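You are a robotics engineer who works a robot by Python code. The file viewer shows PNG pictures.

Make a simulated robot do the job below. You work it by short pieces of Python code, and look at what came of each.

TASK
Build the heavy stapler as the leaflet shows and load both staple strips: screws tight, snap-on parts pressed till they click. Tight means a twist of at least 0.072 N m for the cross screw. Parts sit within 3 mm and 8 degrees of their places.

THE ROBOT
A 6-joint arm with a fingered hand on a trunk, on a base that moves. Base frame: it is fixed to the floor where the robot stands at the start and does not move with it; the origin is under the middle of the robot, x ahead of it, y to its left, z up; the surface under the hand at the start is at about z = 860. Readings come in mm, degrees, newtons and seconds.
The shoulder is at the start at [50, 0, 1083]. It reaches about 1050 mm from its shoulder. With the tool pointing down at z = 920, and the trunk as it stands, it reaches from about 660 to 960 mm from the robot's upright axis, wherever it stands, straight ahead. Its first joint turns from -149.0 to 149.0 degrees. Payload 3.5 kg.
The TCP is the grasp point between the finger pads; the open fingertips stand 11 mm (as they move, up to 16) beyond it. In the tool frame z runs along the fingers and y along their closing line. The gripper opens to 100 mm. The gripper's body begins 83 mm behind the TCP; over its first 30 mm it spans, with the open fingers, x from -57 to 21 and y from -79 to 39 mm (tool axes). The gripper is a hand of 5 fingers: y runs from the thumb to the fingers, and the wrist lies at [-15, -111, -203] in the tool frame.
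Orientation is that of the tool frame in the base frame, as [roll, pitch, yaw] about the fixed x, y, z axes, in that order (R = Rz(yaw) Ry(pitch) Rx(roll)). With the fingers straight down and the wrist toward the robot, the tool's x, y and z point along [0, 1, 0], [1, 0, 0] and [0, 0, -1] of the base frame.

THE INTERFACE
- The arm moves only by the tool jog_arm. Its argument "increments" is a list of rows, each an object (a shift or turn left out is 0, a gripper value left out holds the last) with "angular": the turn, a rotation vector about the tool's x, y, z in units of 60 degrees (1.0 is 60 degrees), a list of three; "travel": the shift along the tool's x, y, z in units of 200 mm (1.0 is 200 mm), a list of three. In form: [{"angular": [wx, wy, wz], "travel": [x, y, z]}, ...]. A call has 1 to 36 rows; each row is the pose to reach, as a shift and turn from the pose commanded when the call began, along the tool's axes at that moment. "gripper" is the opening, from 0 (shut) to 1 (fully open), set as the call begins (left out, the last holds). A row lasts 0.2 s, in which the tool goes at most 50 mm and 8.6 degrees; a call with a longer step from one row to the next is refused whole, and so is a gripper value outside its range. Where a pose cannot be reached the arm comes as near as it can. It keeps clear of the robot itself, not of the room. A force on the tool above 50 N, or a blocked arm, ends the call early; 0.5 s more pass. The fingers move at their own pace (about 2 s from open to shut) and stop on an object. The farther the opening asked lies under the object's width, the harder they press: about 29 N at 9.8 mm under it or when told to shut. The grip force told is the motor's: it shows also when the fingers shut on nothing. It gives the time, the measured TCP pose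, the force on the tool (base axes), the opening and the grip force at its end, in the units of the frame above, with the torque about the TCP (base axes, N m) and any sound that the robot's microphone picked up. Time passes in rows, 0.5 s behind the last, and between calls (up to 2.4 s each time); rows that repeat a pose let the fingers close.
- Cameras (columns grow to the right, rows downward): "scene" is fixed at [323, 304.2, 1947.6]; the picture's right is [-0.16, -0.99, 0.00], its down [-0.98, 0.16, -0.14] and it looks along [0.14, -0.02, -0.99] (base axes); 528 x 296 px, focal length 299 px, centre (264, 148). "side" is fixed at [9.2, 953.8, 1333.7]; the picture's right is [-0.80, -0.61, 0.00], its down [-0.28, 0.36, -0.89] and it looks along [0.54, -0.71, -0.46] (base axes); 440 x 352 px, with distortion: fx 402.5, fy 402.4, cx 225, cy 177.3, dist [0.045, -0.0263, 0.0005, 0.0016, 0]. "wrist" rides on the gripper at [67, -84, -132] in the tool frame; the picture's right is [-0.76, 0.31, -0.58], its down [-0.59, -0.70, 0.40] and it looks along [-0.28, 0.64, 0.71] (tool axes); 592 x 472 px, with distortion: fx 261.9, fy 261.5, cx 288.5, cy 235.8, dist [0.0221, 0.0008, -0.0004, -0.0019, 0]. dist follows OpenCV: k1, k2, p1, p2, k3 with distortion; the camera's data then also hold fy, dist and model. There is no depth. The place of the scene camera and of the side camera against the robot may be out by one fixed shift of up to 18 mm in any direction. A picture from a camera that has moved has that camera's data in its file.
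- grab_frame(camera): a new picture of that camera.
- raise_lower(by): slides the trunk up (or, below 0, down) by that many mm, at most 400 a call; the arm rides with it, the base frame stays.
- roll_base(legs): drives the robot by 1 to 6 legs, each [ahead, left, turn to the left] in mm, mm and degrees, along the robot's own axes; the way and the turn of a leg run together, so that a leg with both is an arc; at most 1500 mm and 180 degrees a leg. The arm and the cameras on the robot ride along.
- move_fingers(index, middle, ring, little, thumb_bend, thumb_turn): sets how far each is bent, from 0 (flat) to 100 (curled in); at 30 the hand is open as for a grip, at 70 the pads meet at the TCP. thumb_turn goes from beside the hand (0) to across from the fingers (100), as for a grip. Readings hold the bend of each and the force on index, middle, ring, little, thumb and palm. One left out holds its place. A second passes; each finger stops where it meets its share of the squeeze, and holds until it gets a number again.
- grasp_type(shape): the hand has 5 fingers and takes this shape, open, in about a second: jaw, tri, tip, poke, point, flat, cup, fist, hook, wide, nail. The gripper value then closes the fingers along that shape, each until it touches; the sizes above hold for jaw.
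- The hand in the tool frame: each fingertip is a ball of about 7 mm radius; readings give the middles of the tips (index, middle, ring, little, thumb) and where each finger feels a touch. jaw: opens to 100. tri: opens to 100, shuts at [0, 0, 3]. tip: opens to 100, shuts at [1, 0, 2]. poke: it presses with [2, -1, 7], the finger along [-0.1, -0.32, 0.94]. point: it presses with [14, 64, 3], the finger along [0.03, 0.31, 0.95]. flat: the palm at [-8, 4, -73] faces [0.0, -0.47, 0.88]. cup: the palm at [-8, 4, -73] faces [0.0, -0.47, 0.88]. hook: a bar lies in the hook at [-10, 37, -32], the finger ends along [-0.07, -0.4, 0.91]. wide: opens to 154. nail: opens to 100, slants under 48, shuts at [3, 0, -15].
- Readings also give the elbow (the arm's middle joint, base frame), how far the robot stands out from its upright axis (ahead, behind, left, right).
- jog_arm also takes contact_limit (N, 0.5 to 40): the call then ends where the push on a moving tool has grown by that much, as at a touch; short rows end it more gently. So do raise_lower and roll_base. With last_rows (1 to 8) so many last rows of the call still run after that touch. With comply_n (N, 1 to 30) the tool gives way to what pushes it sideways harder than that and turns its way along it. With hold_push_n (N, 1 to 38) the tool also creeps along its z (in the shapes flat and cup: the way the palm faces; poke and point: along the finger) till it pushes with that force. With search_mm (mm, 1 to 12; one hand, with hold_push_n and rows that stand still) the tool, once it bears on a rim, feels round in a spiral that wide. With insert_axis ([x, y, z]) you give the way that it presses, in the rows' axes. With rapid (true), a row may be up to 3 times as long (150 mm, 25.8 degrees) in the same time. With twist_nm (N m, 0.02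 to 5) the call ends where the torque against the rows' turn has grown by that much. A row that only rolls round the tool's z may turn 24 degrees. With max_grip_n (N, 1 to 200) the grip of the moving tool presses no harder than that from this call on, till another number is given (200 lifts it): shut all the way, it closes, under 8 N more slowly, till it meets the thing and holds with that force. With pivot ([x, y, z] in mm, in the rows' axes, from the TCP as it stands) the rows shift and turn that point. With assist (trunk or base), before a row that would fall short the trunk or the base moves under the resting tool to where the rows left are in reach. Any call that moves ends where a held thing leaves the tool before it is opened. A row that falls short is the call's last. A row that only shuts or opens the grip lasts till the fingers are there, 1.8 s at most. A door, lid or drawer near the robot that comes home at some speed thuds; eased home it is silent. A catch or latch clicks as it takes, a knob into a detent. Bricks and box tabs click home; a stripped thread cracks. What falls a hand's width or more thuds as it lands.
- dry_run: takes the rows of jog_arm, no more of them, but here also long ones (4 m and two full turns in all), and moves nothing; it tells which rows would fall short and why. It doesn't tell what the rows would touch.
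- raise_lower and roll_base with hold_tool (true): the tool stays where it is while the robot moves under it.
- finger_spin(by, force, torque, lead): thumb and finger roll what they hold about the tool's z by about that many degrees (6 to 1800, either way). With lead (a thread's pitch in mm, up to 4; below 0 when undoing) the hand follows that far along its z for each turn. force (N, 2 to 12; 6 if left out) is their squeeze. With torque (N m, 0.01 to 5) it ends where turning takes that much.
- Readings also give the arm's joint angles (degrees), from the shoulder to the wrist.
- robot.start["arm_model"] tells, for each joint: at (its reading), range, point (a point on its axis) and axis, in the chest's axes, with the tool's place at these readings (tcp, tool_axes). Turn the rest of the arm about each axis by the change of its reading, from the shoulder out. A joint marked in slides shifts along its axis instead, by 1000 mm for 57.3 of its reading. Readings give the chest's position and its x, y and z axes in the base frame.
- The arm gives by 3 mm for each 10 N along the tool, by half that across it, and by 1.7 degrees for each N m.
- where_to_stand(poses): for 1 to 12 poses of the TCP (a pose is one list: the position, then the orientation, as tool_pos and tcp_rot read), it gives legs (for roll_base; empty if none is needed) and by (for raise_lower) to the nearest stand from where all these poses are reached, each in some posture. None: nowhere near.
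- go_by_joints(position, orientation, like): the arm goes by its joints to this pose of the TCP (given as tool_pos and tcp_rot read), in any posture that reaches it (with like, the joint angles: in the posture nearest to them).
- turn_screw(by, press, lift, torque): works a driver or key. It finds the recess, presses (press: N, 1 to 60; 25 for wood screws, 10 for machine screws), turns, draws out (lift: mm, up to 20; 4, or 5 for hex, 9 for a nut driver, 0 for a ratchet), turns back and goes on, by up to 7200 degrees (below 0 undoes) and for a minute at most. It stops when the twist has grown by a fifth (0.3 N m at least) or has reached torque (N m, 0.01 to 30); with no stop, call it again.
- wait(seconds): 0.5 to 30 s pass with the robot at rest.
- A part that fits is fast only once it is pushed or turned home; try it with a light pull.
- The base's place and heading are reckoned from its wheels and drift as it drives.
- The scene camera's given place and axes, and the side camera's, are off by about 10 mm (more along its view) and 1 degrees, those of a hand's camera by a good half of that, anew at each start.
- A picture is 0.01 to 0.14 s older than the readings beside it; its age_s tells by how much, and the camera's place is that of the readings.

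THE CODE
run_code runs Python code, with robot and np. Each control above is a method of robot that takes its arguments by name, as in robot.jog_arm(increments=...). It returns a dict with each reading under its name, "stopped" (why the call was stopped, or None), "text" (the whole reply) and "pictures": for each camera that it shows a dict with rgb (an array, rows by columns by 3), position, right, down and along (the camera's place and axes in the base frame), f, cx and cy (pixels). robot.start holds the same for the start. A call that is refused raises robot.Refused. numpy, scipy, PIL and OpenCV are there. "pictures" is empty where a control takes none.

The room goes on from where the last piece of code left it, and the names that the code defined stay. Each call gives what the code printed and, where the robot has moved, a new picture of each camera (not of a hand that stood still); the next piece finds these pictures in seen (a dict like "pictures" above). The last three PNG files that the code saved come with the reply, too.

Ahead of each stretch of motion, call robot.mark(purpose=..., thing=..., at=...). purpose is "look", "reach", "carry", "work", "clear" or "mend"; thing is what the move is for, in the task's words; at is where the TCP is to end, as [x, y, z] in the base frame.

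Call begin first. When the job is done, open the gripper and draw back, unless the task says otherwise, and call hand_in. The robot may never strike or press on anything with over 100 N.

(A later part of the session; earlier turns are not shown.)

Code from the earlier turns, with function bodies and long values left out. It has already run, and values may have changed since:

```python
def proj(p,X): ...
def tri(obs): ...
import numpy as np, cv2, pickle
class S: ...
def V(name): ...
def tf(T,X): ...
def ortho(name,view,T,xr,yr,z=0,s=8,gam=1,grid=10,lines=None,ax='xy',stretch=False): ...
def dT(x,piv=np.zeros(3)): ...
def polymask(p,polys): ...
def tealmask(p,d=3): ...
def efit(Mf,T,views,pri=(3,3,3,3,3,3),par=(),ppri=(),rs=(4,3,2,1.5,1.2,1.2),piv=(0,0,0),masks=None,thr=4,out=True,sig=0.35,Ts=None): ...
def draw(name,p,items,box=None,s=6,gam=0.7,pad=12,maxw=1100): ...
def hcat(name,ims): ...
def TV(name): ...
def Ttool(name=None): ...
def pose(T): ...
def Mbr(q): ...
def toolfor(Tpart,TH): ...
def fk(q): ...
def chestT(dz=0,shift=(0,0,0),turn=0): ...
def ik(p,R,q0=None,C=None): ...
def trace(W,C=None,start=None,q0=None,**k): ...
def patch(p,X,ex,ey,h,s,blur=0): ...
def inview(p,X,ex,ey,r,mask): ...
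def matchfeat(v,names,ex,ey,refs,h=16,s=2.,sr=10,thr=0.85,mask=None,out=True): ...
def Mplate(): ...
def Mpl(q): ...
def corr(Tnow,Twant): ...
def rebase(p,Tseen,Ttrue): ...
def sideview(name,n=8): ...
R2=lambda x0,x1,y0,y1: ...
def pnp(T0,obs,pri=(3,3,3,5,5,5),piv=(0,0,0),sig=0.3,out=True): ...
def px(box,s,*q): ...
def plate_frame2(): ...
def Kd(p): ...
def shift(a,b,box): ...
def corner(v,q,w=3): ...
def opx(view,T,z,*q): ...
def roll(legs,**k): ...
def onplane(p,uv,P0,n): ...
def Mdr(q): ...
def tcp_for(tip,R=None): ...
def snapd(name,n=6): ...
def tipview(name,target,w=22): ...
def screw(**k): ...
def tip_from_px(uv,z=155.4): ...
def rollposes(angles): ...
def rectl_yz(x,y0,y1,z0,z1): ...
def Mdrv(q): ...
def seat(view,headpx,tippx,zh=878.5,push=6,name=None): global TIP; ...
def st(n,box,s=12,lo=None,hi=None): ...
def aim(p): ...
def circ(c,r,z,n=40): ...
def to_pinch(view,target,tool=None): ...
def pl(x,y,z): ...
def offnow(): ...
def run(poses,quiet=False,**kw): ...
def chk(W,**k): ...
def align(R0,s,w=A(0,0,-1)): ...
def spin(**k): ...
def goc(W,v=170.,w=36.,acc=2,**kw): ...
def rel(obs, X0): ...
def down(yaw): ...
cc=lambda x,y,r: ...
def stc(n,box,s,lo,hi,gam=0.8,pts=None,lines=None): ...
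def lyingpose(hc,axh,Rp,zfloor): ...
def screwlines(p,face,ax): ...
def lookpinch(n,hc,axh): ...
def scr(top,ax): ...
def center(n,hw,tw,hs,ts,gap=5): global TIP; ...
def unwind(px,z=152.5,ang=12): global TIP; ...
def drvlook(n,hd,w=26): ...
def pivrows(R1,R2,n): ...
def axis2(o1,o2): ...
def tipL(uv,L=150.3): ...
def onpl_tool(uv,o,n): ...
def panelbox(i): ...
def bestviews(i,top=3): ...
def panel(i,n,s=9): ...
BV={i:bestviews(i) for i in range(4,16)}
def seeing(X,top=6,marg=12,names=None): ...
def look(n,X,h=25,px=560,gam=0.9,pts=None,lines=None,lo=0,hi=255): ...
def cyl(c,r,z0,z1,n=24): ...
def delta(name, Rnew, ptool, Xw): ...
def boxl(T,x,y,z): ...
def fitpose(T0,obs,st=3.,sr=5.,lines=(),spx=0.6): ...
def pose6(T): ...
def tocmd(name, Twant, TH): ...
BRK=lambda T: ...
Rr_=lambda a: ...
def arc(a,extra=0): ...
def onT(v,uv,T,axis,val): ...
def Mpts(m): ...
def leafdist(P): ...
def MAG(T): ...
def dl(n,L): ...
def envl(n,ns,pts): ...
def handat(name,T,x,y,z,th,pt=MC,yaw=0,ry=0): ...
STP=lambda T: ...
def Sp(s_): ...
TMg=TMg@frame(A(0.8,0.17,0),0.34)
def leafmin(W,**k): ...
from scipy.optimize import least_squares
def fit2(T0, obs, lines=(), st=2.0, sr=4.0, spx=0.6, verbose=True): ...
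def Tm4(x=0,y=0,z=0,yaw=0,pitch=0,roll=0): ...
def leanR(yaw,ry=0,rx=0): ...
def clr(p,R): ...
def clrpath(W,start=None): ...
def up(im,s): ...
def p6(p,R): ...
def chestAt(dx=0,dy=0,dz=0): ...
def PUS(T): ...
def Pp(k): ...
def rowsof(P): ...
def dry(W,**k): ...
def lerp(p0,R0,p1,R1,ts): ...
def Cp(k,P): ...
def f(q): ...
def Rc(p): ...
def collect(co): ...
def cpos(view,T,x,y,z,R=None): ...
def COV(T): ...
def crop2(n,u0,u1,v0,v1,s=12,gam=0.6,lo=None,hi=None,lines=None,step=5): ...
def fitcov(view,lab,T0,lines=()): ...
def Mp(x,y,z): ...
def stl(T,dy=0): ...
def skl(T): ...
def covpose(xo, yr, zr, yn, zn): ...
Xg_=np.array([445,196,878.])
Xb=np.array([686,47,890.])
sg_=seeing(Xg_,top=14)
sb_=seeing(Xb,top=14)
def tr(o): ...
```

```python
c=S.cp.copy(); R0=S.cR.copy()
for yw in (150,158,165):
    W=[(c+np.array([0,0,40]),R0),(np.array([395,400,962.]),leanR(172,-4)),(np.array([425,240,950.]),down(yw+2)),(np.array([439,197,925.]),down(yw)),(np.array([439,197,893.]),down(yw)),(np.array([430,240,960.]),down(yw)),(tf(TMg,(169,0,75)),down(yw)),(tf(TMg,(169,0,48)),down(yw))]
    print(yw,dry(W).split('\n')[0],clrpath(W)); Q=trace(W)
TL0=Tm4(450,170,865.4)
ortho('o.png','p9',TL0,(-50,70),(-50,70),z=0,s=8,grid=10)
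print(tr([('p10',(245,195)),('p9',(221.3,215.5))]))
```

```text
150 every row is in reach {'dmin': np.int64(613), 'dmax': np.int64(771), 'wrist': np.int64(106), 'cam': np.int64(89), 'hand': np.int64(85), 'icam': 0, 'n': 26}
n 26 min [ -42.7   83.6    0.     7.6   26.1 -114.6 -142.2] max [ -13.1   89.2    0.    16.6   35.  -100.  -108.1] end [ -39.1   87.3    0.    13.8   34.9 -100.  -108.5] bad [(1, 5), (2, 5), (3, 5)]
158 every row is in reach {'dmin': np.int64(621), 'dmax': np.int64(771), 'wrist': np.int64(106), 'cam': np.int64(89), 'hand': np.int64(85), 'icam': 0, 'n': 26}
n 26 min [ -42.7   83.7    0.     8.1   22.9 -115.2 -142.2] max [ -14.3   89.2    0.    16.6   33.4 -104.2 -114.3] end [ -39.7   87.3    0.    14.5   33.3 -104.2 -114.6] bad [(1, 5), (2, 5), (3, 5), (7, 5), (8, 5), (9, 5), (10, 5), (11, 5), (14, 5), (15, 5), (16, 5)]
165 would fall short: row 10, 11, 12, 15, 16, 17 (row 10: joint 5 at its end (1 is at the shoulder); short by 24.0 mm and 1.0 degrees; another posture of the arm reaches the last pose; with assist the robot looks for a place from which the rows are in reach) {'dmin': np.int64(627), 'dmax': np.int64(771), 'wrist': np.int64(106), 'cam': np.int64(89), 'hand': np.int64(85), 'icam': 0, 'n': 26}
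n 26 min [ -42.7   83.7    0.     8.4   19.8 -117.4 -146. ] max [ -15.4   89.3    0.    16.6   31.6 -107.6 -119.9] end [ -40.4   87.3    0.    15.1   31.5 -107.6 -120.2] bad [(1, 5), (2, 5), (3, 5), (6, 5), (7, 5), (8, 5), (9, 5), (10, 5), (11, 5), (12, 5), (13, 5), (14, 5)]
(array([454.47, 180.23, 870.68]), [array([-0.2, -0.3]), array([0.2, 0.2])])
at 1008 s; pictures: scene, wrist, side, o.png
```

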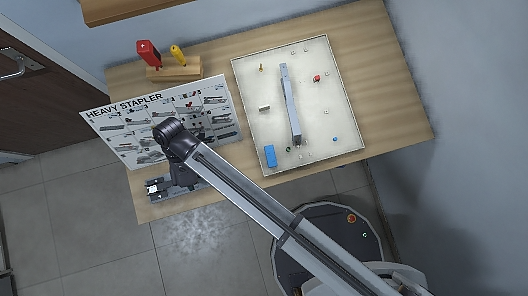

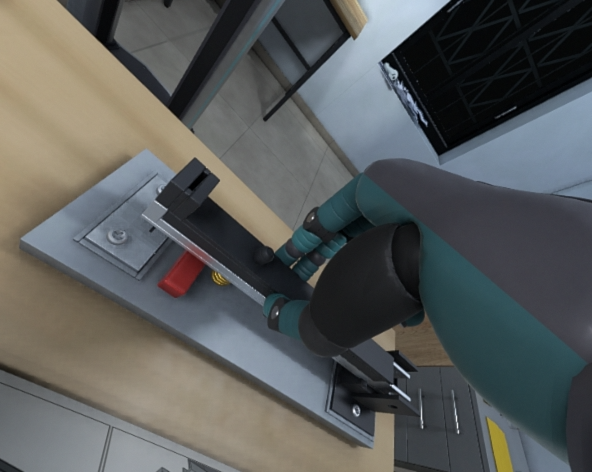

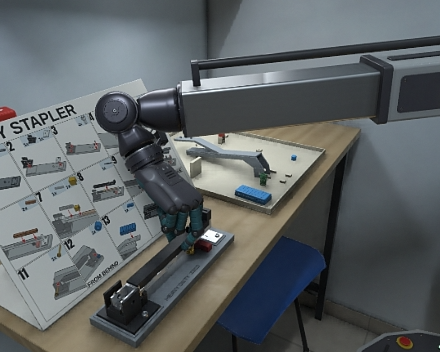

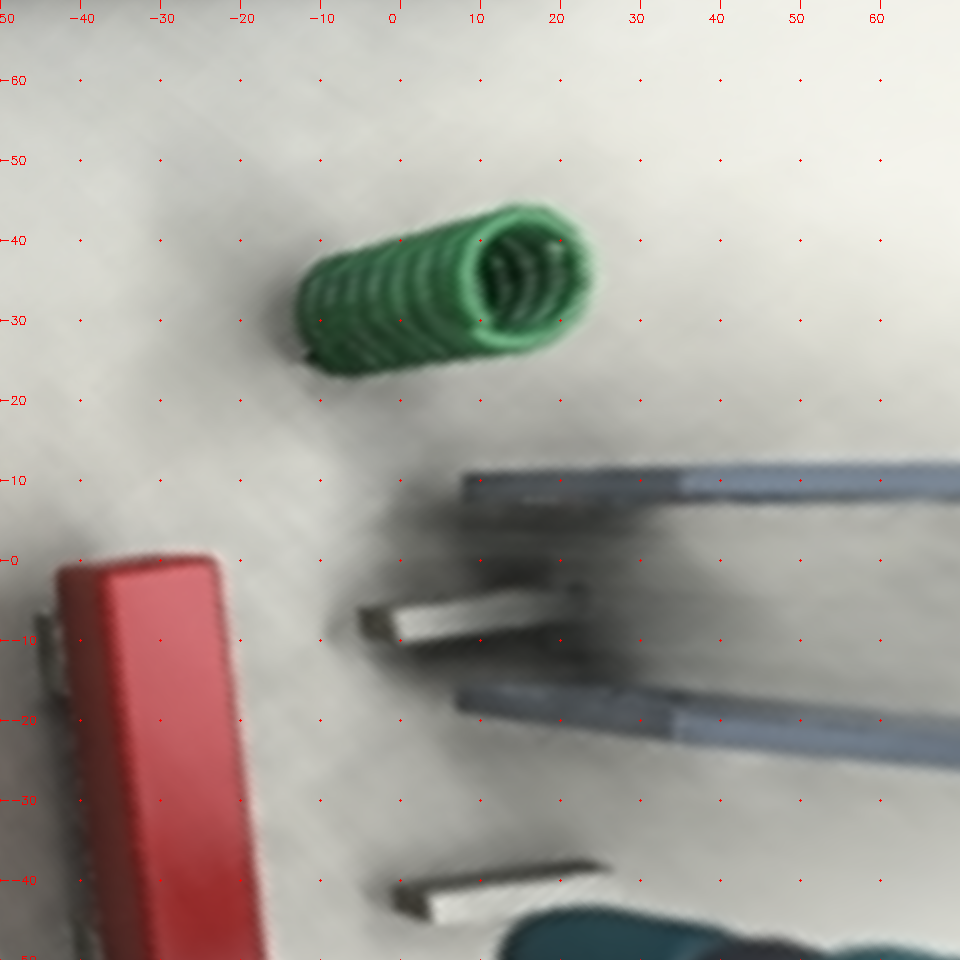

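```python
Xl=np.array([480,165,900.])
sl_=seeing(Xl,top=24); print(sl_)
hcat('a.png',[look(n,Xl,h=55,px=520,gam=0.8) for n in ['a1','p9','p12']])
hcat('b.png',[look(n,Xl,h=55,px=520,gam=0.8) for n in ['s14','h3','q5']])
hcat('c.png',[panel(10,BV[10][0][1]),panel(11,BV[11][0][1])])
```

```text
[(150, 'a1', [-0.22, 0.74, -0.64]), (150, 'a4', [-0.23, 0.74, -0.64]), (184, 'p10', [0.82, -0.08, -0.57]), (184, 's14', [-0.6, 0.54, -0.59]), (186, 'p11', [0.82, -0.07, -0.57]), (214, 'p9', [0.73, -0.04, -0.68]), (229, 'p12', [0.66, -0.1, -0.74]), (248, 'q5', [-0.14, 0.92, -0.37]), (248, 'q6', [-0.14, 0.92, -0.35]), (257, 'q4', [-0.13, 0.92, -0.37]), (274, 'q7', [-0.14, 0.88, -0.46]), (283, 'q3', [-0.17, 0.89, -0.43]), (287, 'r7', [0.4, -0.86, -0.32]), (313, 'a7', [0.04, -0.96, -0.28]), (316, 'a6', [0.05, -0.96, -0.28]), (330, 'r8', [0.37, -0.81, -0.46]), (332, 'q10', [0.34, -0.88, -0.33]), (332, 'q9', [0.34, -0.88, -0.33]), (335, 'a5', [0.04, -0.93, -0.35]), (345, 'p15', [0.05, -0.96, -0.27]), (350, 'p14', [0.05, -0.96, -0.28]), (363, 'o7', [0.31, -0.76, -0.57]), (371, 'p13', [0.06, -0.95, -0.31]), (379, 'p17', [0.0, -0.96, -0.26])]
at 1008 s; pictures: a.png, b.png, c.png
```

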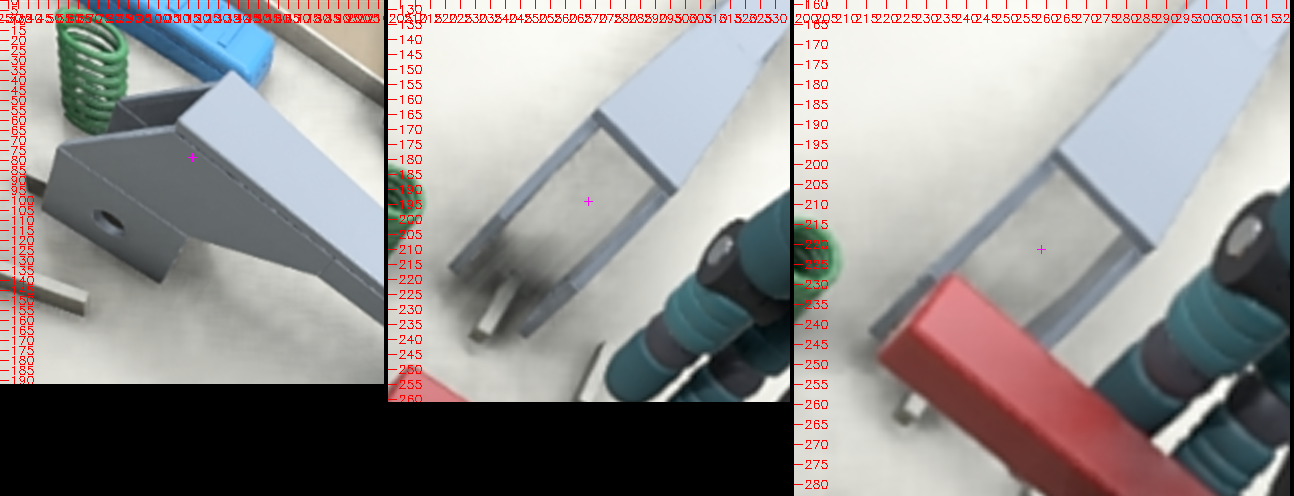

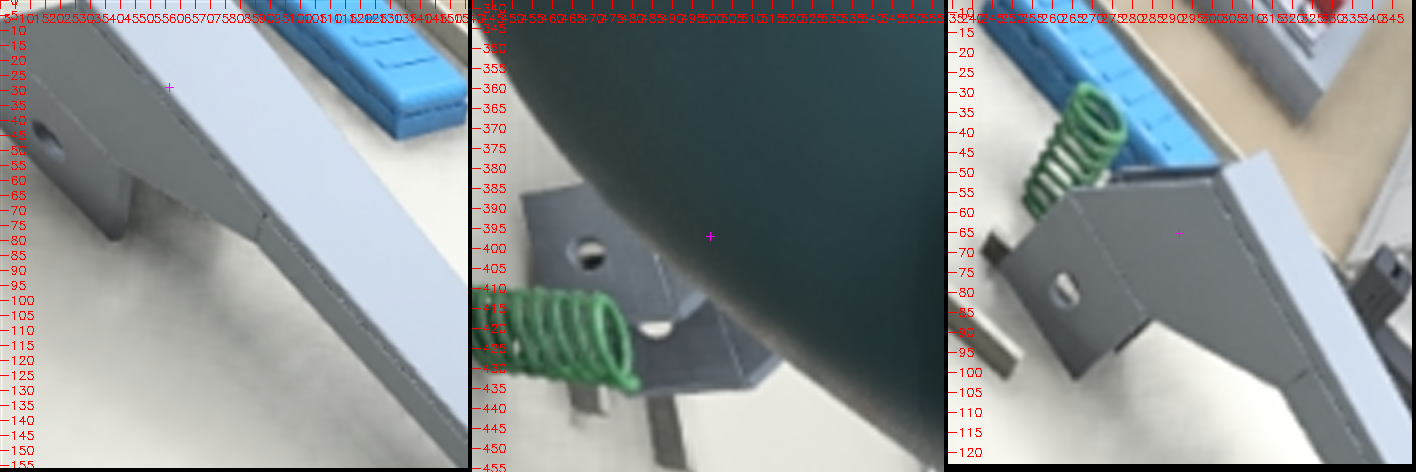

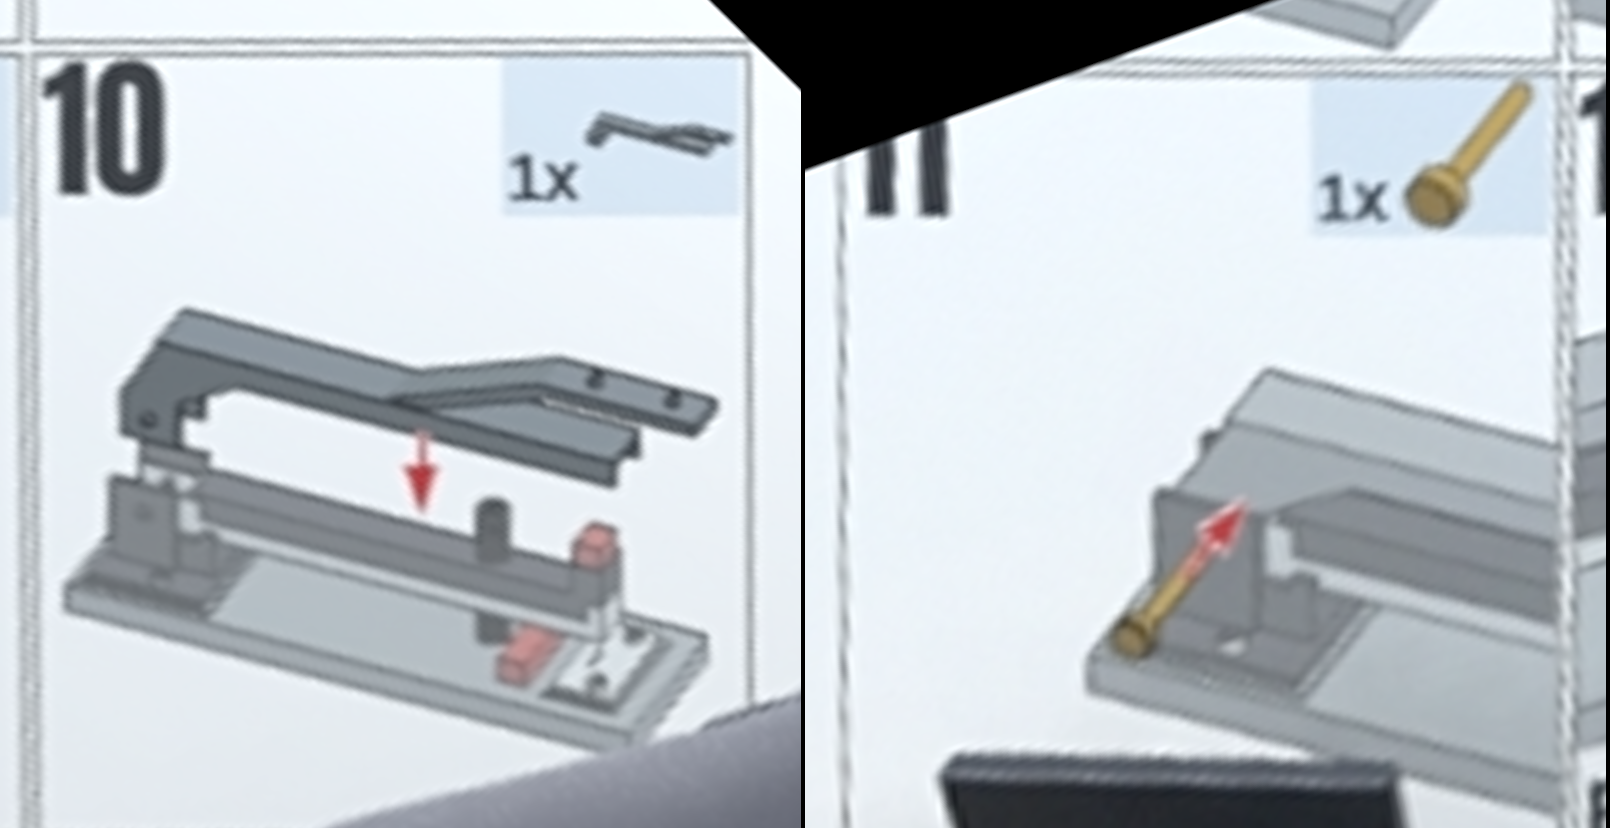

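```python
hcat('a.png',[crop2('a1',35,205,20,170,s=8,gam=0.9,step=10)])
hcat('b.png',[crop2('q5',240,340,35,125,s=8,gam=0.9,step=10),crop2('p9',210,310,155,245,s=8,gam=0.9,step=10)])
hcat('c.png',[crop2('s14',0,340,0,300,s=4,gam=1,step=20)])
```

```text
at 1008 s; pictures: a.png, b.png, c.png
```

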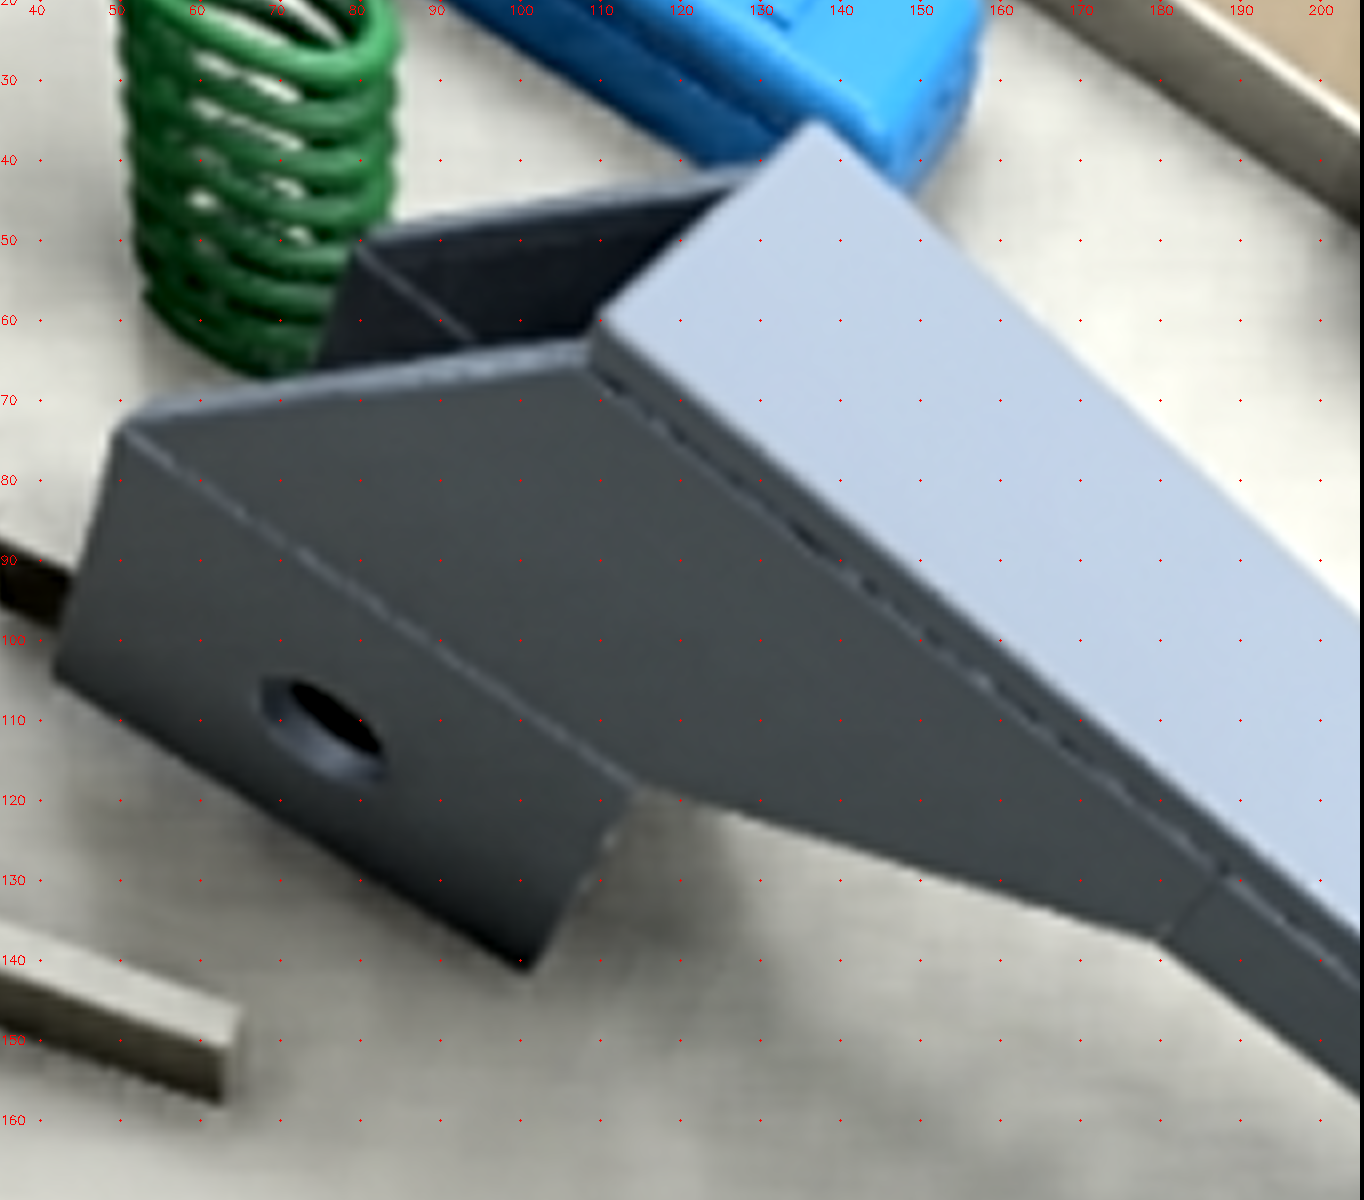

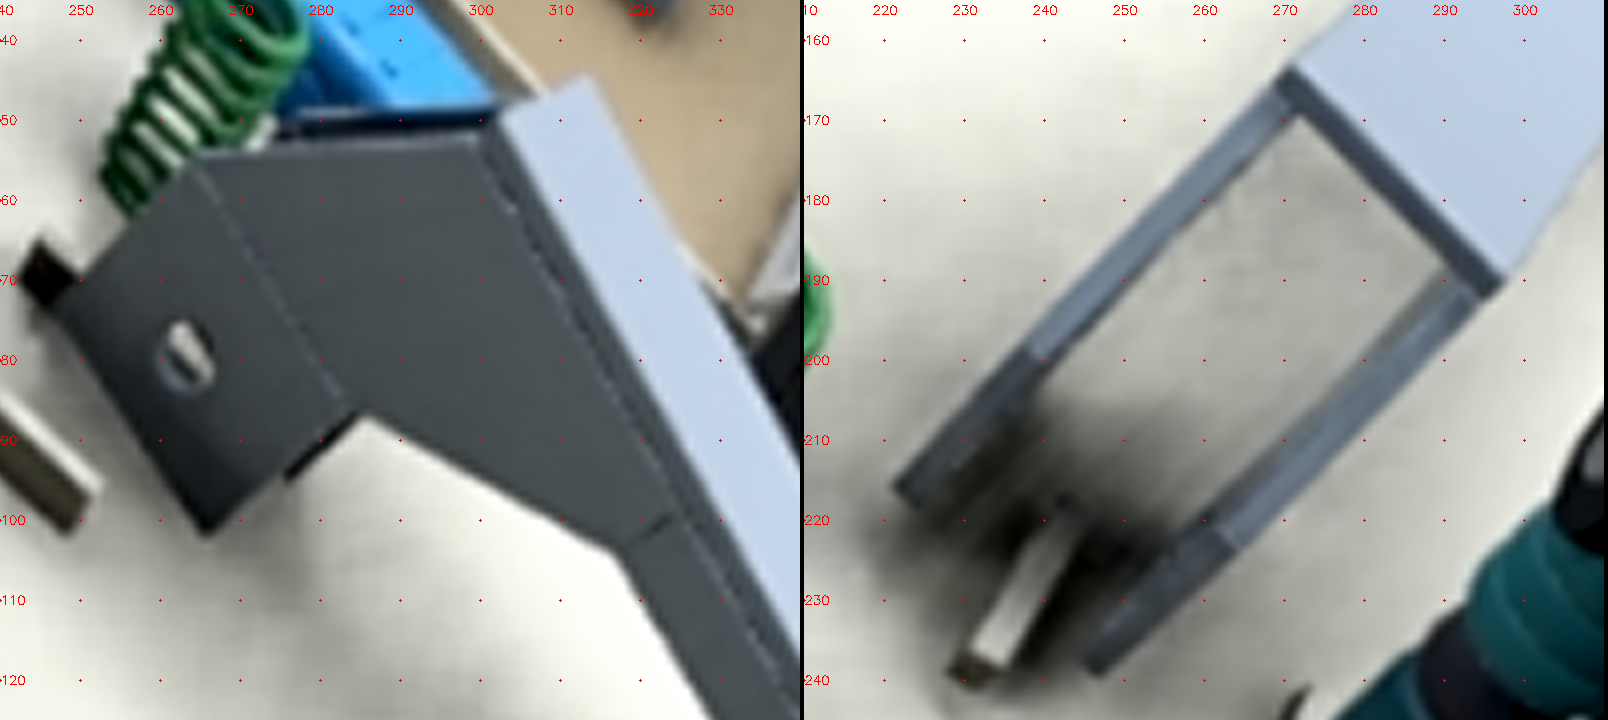

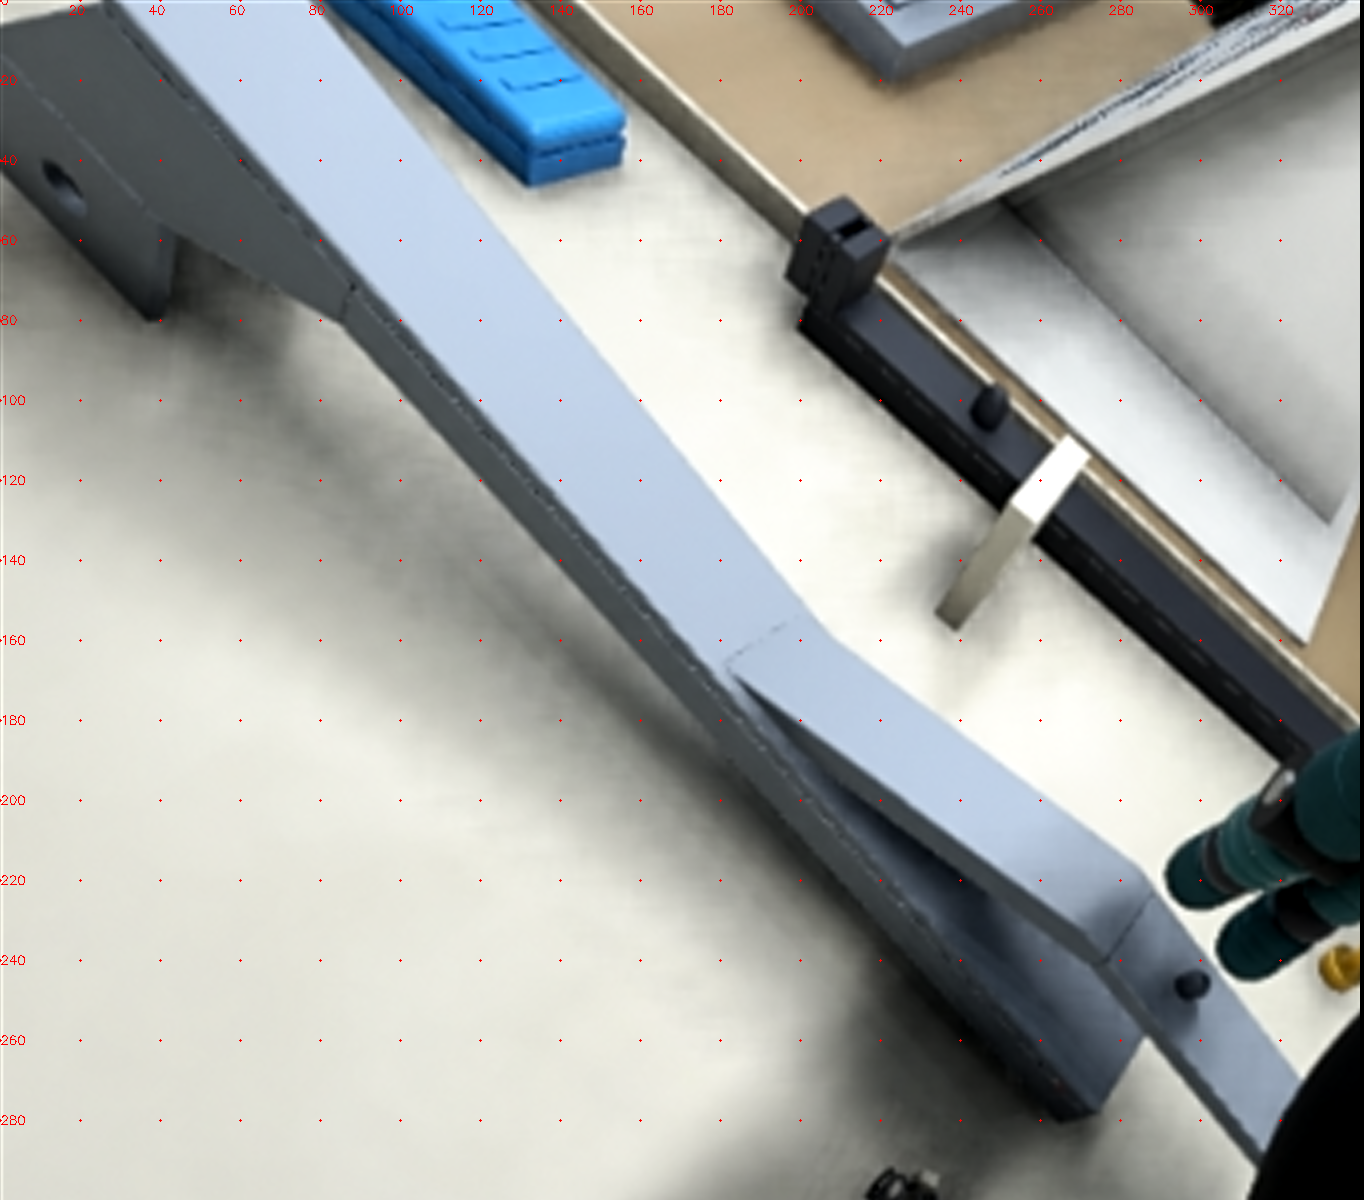

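```python
Xt=np.array([735,153,903.])
print(seeing(Xt,top=14))
def cropX(n,X_,h,s,**k):
    u=proj(V(n),X_); return crop2(n,int(u[0]-h),int(u[0]+h),int(u[1]-h),int(u[1]+h),s=s,**k)
hcat('a.png',[crop2('g5',20,190,295,472,s=5,gam=1,step=10),cropX('t1',np.array([715,153,903.]),85,5,gam=1,step=10)])
hcat('b.png',[cropX('e1',np.array([715,153,903.]),75,5.5,gam=1,step=10),cropX('j1',np.array([715,153,903.]),75,5.5,gam=1,step=10)])
```

```text
[(90, 'g2', [0.16, -0.17, -0.97]), (90, 'g3', [0.15, -0.15, -0.98]), (90, 'g4', [0.15, -0.15, -0.98]), (97, 'r9', [-0.18, -0.02, -0.98]), (107, 'g1', [0.11, -0.1, -0.99]), (122, 'r12', [-0.09, -0.02, -1.0]), (124, 'g5', [0.11, -0.1, -0.99]), (141, 'j3', [0.54, 0.42, -0.73]), (144, 'j1', [0.6, 0.52, -0.6]), (198, 'e10', [0.09, -0.03, -1.0]), (198, 'e7', [0.09, -0.04, -1.0]), (198, 'e9', [0.08, -0.04, -1.0]), (200, 'e3', [-0.04, -0.18, -0.98]), (200, 'e6', [-0.06, -0.2, -0.98])]
at 1008 s; pictures: a.png, b.png
```

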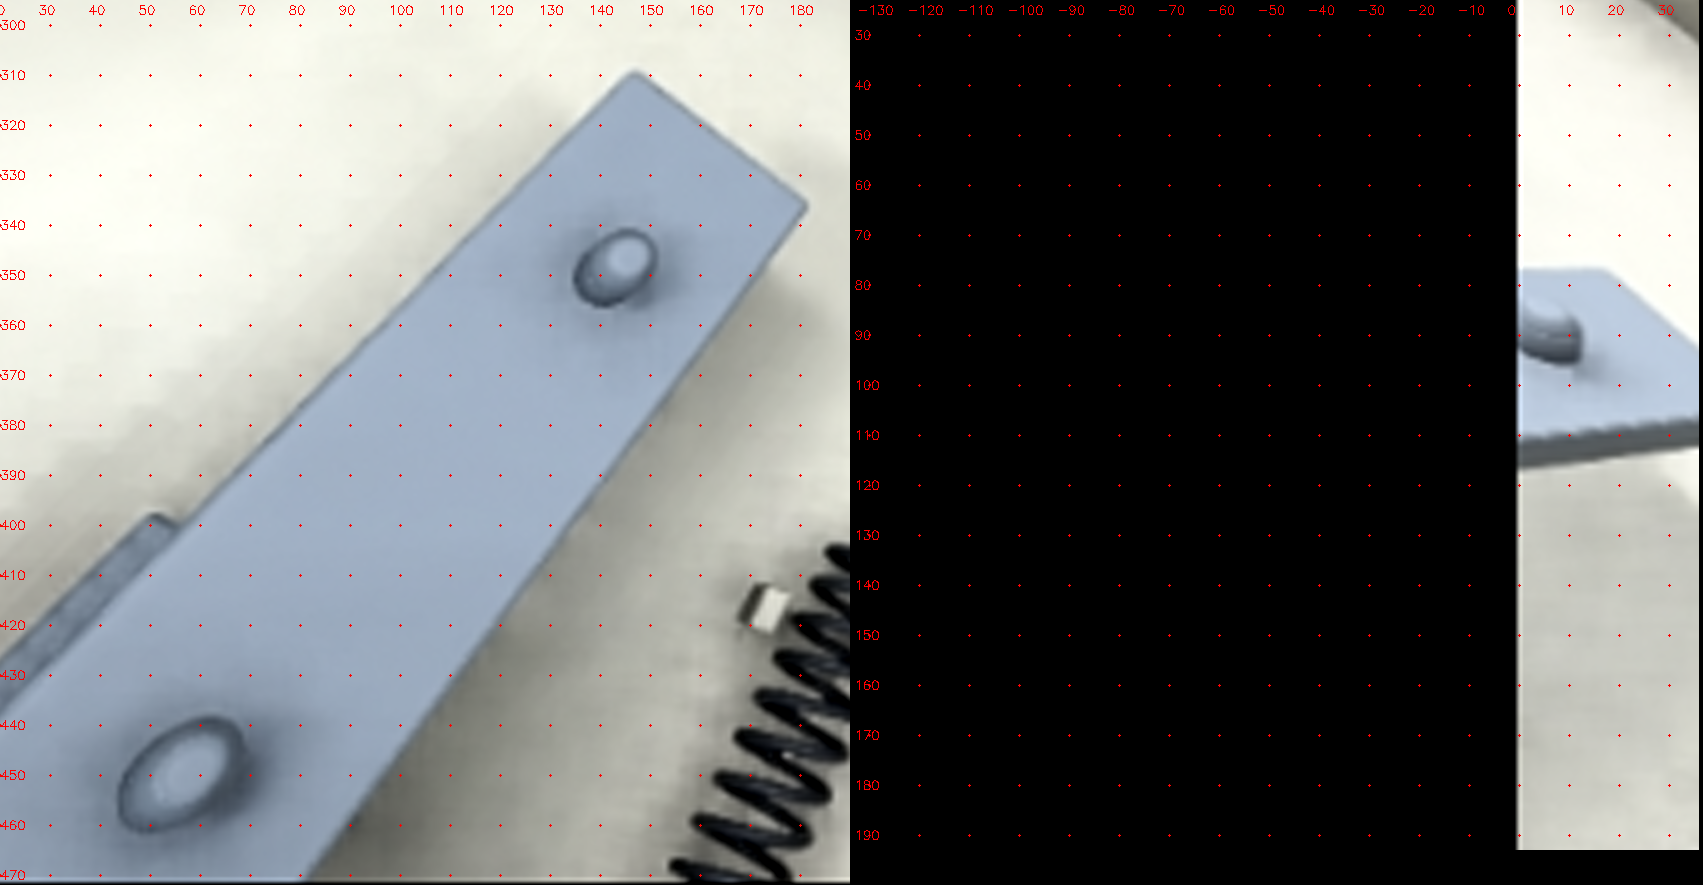

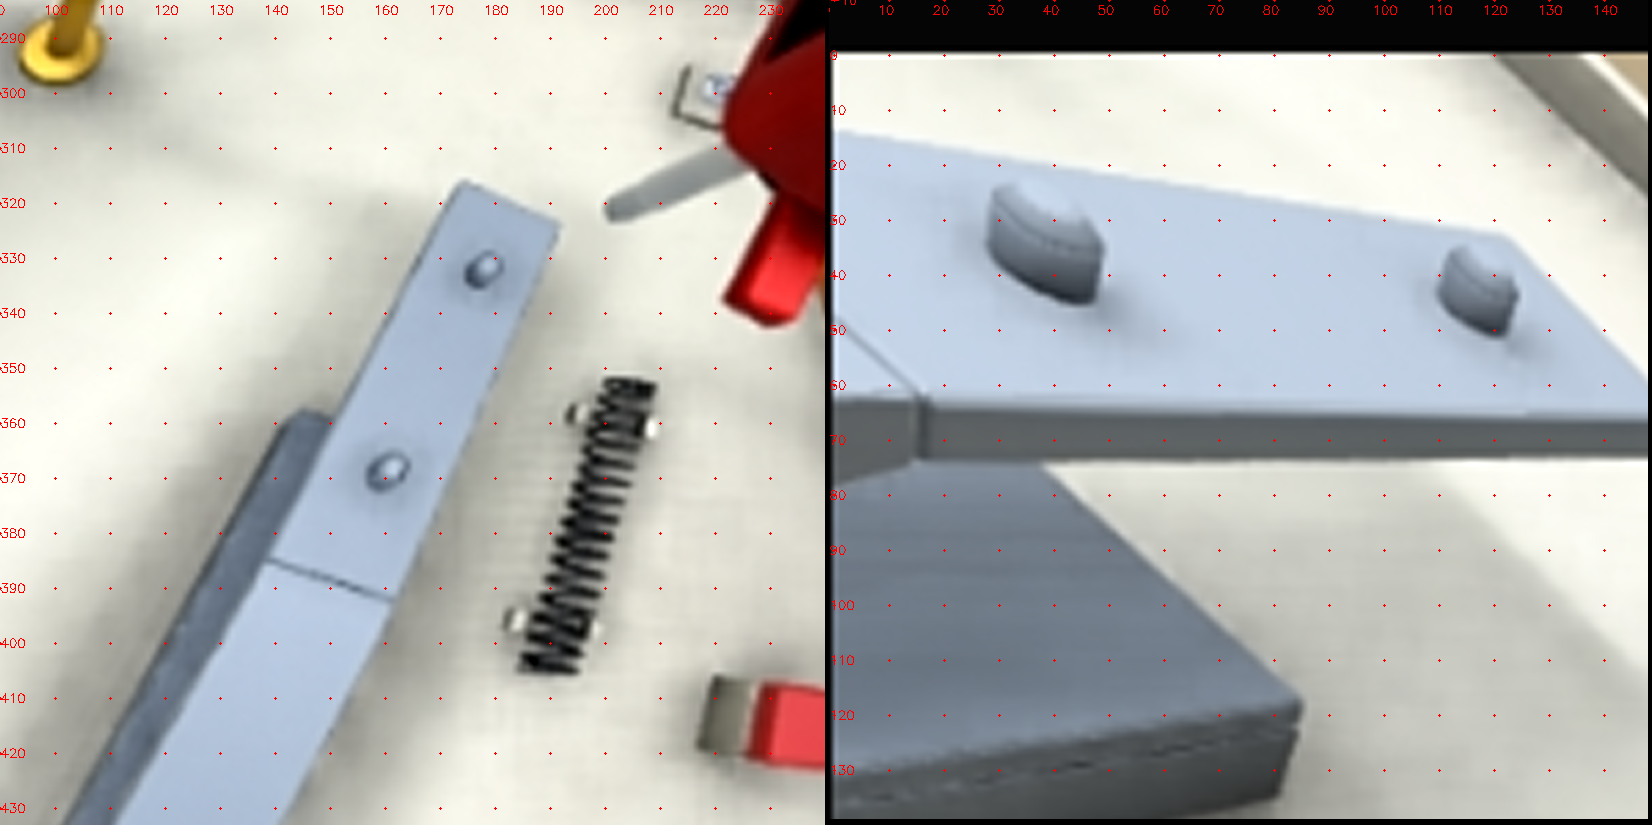

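```python
LP0=dict(w=14.7,c0=-14,c1=15,zb=-11,zm=13,xt=12,zt=45,xe=235,zf=33,xg=50,xr0=125,xr1=210,zh=70,xh=285,wh=12,xp1=228,xp2=272,zp=76)
def Lp(k,P):
    w,wh=P['w'],P['wh']; s_=1 if k.endswith('+') else -1; b=k.rstrip('+')
    return np.array({'A':(P['c0'],s_*w,P['zb']),'B':(P['c1'],s_*w,P['zb']),'C':(P['c1'],s_*w,P['zm']),'D':(P['c0'],s_*w,P['zm']),'E':(P['xt'],s_*w,P['zt']),'F':(P['xg'],s_*w,P['zf']),'H':(0,s_*w,0),
     'G':(P['xe'],s_*w,P['zt']),'Gb':(P['xe'],s_*w,P['zf']),'R0':(P['xr0'],s_*wh,P['zt']),'R1':(P['xr1'],s_*wh,P['zh']),'T':(P['xh'],s_*wh,P['zh']),'P1':(P['xp1'],0,P['zp']),'P2':(P['xp2'],0,P['zp'])}[b],float)
LL={'a1':{'A':(41.3,104.3),'B':(101,142),'C':(114.8,118.5),'D':(49.3,73.8),'E':(109.6,59.7),'E+':(137,34.7),'F':(179.7,138),'H':(75.3,111.5)},
'q5':{'A':(246.5,74.5),'B':(265.7,102.2),'C':(284.5,86.7),'D':(264,54.8),'E':(302,49.7),'E+':(313.3,44),'F':(316.5,104.2),'H':(263,79.7)},
'p9':{'E+':(271.2,162.7),'E':(297.7,190.3),'A+':(220.8,215.8),'A':(246.7,239.7),'D':(264.3,223.8),'D+':(237.8,198.2)},
's14':{'B':(38,80.5),'F':(85.7,81),'H':(16.3,47),'G':(274.5,278.3),'Gb':(265.5,280.5),'R0':(180.7,167),'R0+':(200.5,154),'R1':(276.5,240.2),'R1+':(288,222.3),'P1':(299.5,245)},
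'g5':{'T+':(147,308.7),'T':(182,336),'P2':(145.5,346.8),'P1':(57.5,449.5),'G+':(51,397.3)},
'e1':{'T+':(174,315.7),'T':(191.8,323.7),'P2':(178.7,331.3),'P1':(161,368),'R1+':(138,384.8),'R1':(161.3,392.3),'G+':(144.5,357.3)},
'j1':{'R1':(16,62.3),'T+':(122,32.5),'P1':(38.5,26.5),'P2':(117.5,38),'G':(85.3,118),'Gb':(80.5,135)}}
lk=list(LP0); lv=list(LL)
def fL(q):
    P=dict(zip(lk,q[6:6+len(lk)])); r_=[]
    for i,n in enumerate(lv):
        o=q[6+len(lk)+3*i:9+len(lk)+3*i]
        T_=Tm4(*(q[:3]+o),yaw=q[3],pitch=q[4],roll=q[5])
        for k,uv in LL[n].items(): r_+=list((proj(V(n),tf(T_,Lp(k,P)))-np.array(uv))/0.6)
    T_=Tm4(*q[:3],yaw=q[3],pitch=q[4],roll=q[5])
    return np.r_[r_,q[6+len(lk):]/1.2,(tf(T_,Lp('B',P))[2]-865.6)/0.7,(tf(T_,Lp('Gb',P))[2]-865.6)/0.7,q[5]/0.5]
s=least_squares(fL,np.r_[470,165,879,-3,10,0,[LP0[k] for k in lk],np.zeros(3*len(lv))])
LP=dict(zip(lk,s.x[6:6+len(lk)])); print(s.x[:6].round(2),{k:round(float(v),1) for k,v in LP.items()},s.x[-3*len(lv):].round(1),(np.abs(s.fun).max()*0.6))
TLv=Tm4(*s.x[:3],yaw=s.x[3],pitch=s.x[4],roll=s.x[5])
def LEV(T_):
    out=[]
    for sfx in ('','+'):
        out.append(tf(T_,np.array([Lp(k+sfx,LP) for k in ['A','B','C','F','Gb','G','E','D','A']])))
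        out.append(tf(T_,np.array([Lp(k+sfx,LP) for k in ['R0','R1','T']])))
        sgn=1 if sfx else -1
        out.append(tf(T_,np.array([(3.6*np.cos(a_),sgn*LP['w'],3.6*np.sin(a_)) for a_ in np.linspace(0,2*np.pi,13)])))
    for k in ['E','G','R0','R1','T']: out.append(tf(T_,np.array([Lp(k,LP),Lp(k+'+',LP)])))
    return out
for k in ['A+','D+','E+','F+','R0+','R1+','T+']: print(k,tf(TLv,Lp(k,LP)).round(1))
hcat('a.png',[crop2('s14',0,340,0,300,s=3,gam=1,step=20,lines=LEV(TLv)),crop2('a1',35,205,20,170,s=4,gam=0.9,step=10,lines=LEV(TLv))])
```

```text
[468.89 163.21 879.36  -1.64  11.16   0.03] {'w': 14.4, 'c0': -13.6, 'c1': 16.2, 'zb': -11.1, 'zm': 14.1, 'xt': 4.5, 'zt': 46.0, 'xe': 239.7, 'zf': 33.0, 'xg': 46.2, 'xr0': 122.2, 'xr1': 206.4, 'zh': 77.0, 'xh': 280.7, 'wh': 11.7, 'xp1': 223.8, 'xp2': 263.7, 'zp': 82.8} [ 0.  -1.6 -0.3  0.5 -0.3 -1.6  0.2  2.4 -0.6 -0.1 -1.3 -0.8 -0.2  0.8  0.5 -0.6 -1.3  0.6  0.2  1.3  0.6] 1.1831337982948869
A+ [453.8 178.  871.1]
D+ [458.7 177.9 895.8]
E+ [482.6 177.2 923.6]
F+ [521.  176.1 902.8]
R0+ [598.  171.2 900.8]
R1+ [686.5 168.7 914.9]
T+ [759.3 166.6 900.5]
at 1008 s; pictures: a.png
```

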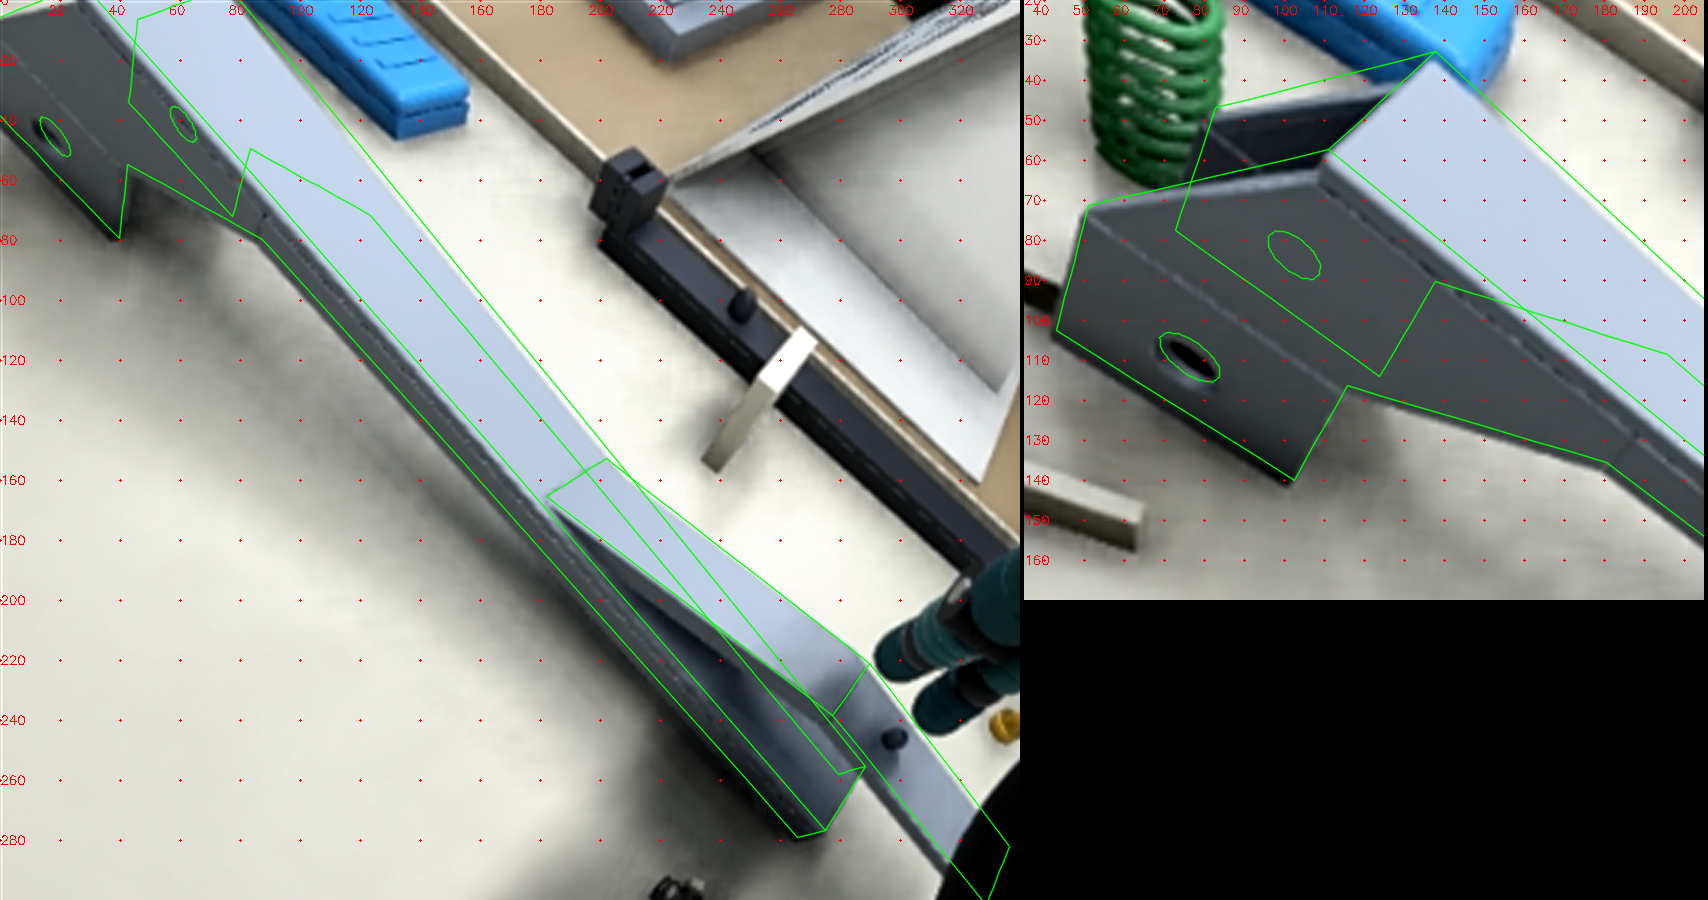

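```python
c=S.cp.copy(); R0=S.cR.copy()
Rgs=down(78)
W=[(c+np.array([0,0,48]),R0),(np.array([395,430,962.]),leanR(160,-6)),(np.array([420,300,958.]),leanR(112,-4)),(np.array([437,205,945.]),leanR(82,0)),(np.array([439,197,925.]),Rgs)]
t=dry(W+[(np.array([439,197,893.]),Rgs)]); print(t,clrpath(W)); Q=trace(W)
if t.startswith('every'):
    robot.mark(purpose='clear',thing='cover',at=[396,541,965])
    r=run([(c+np.array([0,0,2.5]),R0),(c+np.array([0,0,4]),R0)],gripper=0.27)
    if r['stopped'] is None and r['grip_width']>22:
        robot.mark(purpose='reach',thing='green spring',at=[442,200,891])
        r=goc(W,v=180,w=40)
        snapd('t10'); print(r['fingertips'])
        hcat('a.png',[cropX('t10',np.array([442,200,882.]),45,9,gam=0.8)])
```

```text
every row is in reach
fingertips at the last pose, as now bent (base frame): [[436.0, 217.0, 886.0], [453.0, 214.0, 887.0], [460.0, 178.0, 944.0], [469.0, 179.0, 952.0], [439.0, 185.0, 887.0]] {'dmin': np.int64(492), 'dmax': np.int64(771), 'wrist': np.int64(106), 'cam': np.int64(89), 'hand': np.int64(85), 'icam': 0, 'n': 19}
n 19 min [ -42.7   83.5    0.     0.6   29.  -114.2 -142.2] max [ -7.5  88.6   0.   16.6  37.4 -73.  -78. ] end [ -7.5  83.5   0.    0.6  36.4 -73.  -78. ] bad [(1, 5)]
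t 1008.9 pos [396.2, 542.4, 919.4] rot [178.4, 7.5, -82.6] F [-0.5, 0.3, 1.2] T [-0.02, 0.02, 0.02] w 19.6 gf 0.1 stop None
    joints allow a turn about the tool's z of: [290.0, -10.0] | stops so far: 1, the hardest at 53 N
    meas-cmd [ 3.3  4.6 -2.4] [ 0.08 -0.08  0.02] q [-42.6, 85.3, 0.0, 16.9, 28.9, -112.7, -142.4] chest z 1183.6
at 1009 s; pictures: scene, wrist, side
```

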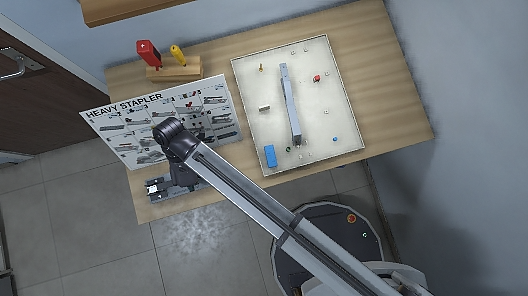

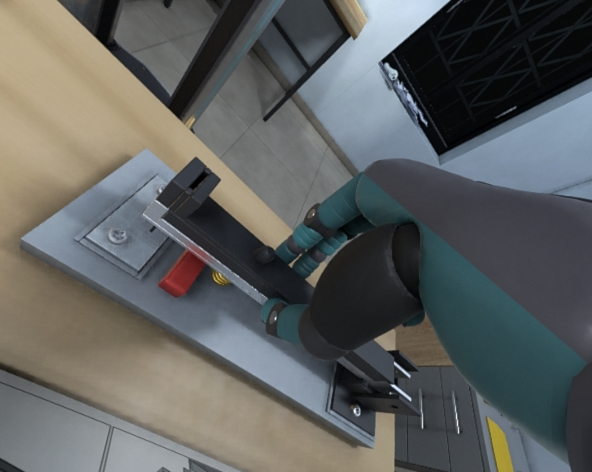

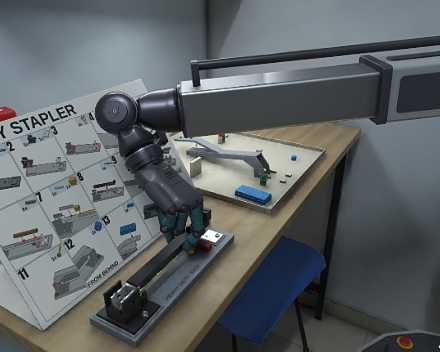

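```python
robot.mark(purpose='reach',thing='green spring',at=[442,200,891])
r=goc([(S.cp+np.array([0,0,8]),R0,40)]+W,v=180,w=40)
snapd('t10'); print(r['fingertips'])
hcat('a.png',[cropX('t10',np.array([442,200,882.]),45,9,gam=0.8)])
```

```text
NOT OK (2, {'L': 760, 'el': np.float64(-2.1), 'az': np.float64(42.0), 'j6': np.float64(114.2), 'ok': False}) 1
Traceback (most recent call last):
  File "code443", line 2, in <module>
    r=goc([(S.cp+np.array([0,0,8]),R0,40)]+W,v=180,w=40)
  File "code136", line 2, in goc
    assert chk(W,v=v,w=w,acc=acc),'not in reach'
           ~~~^^^^^^^^^^^^^^^^^^^
AssertionError: not in reach
at 1009 s; pictures: none, as the robot has not moved
```

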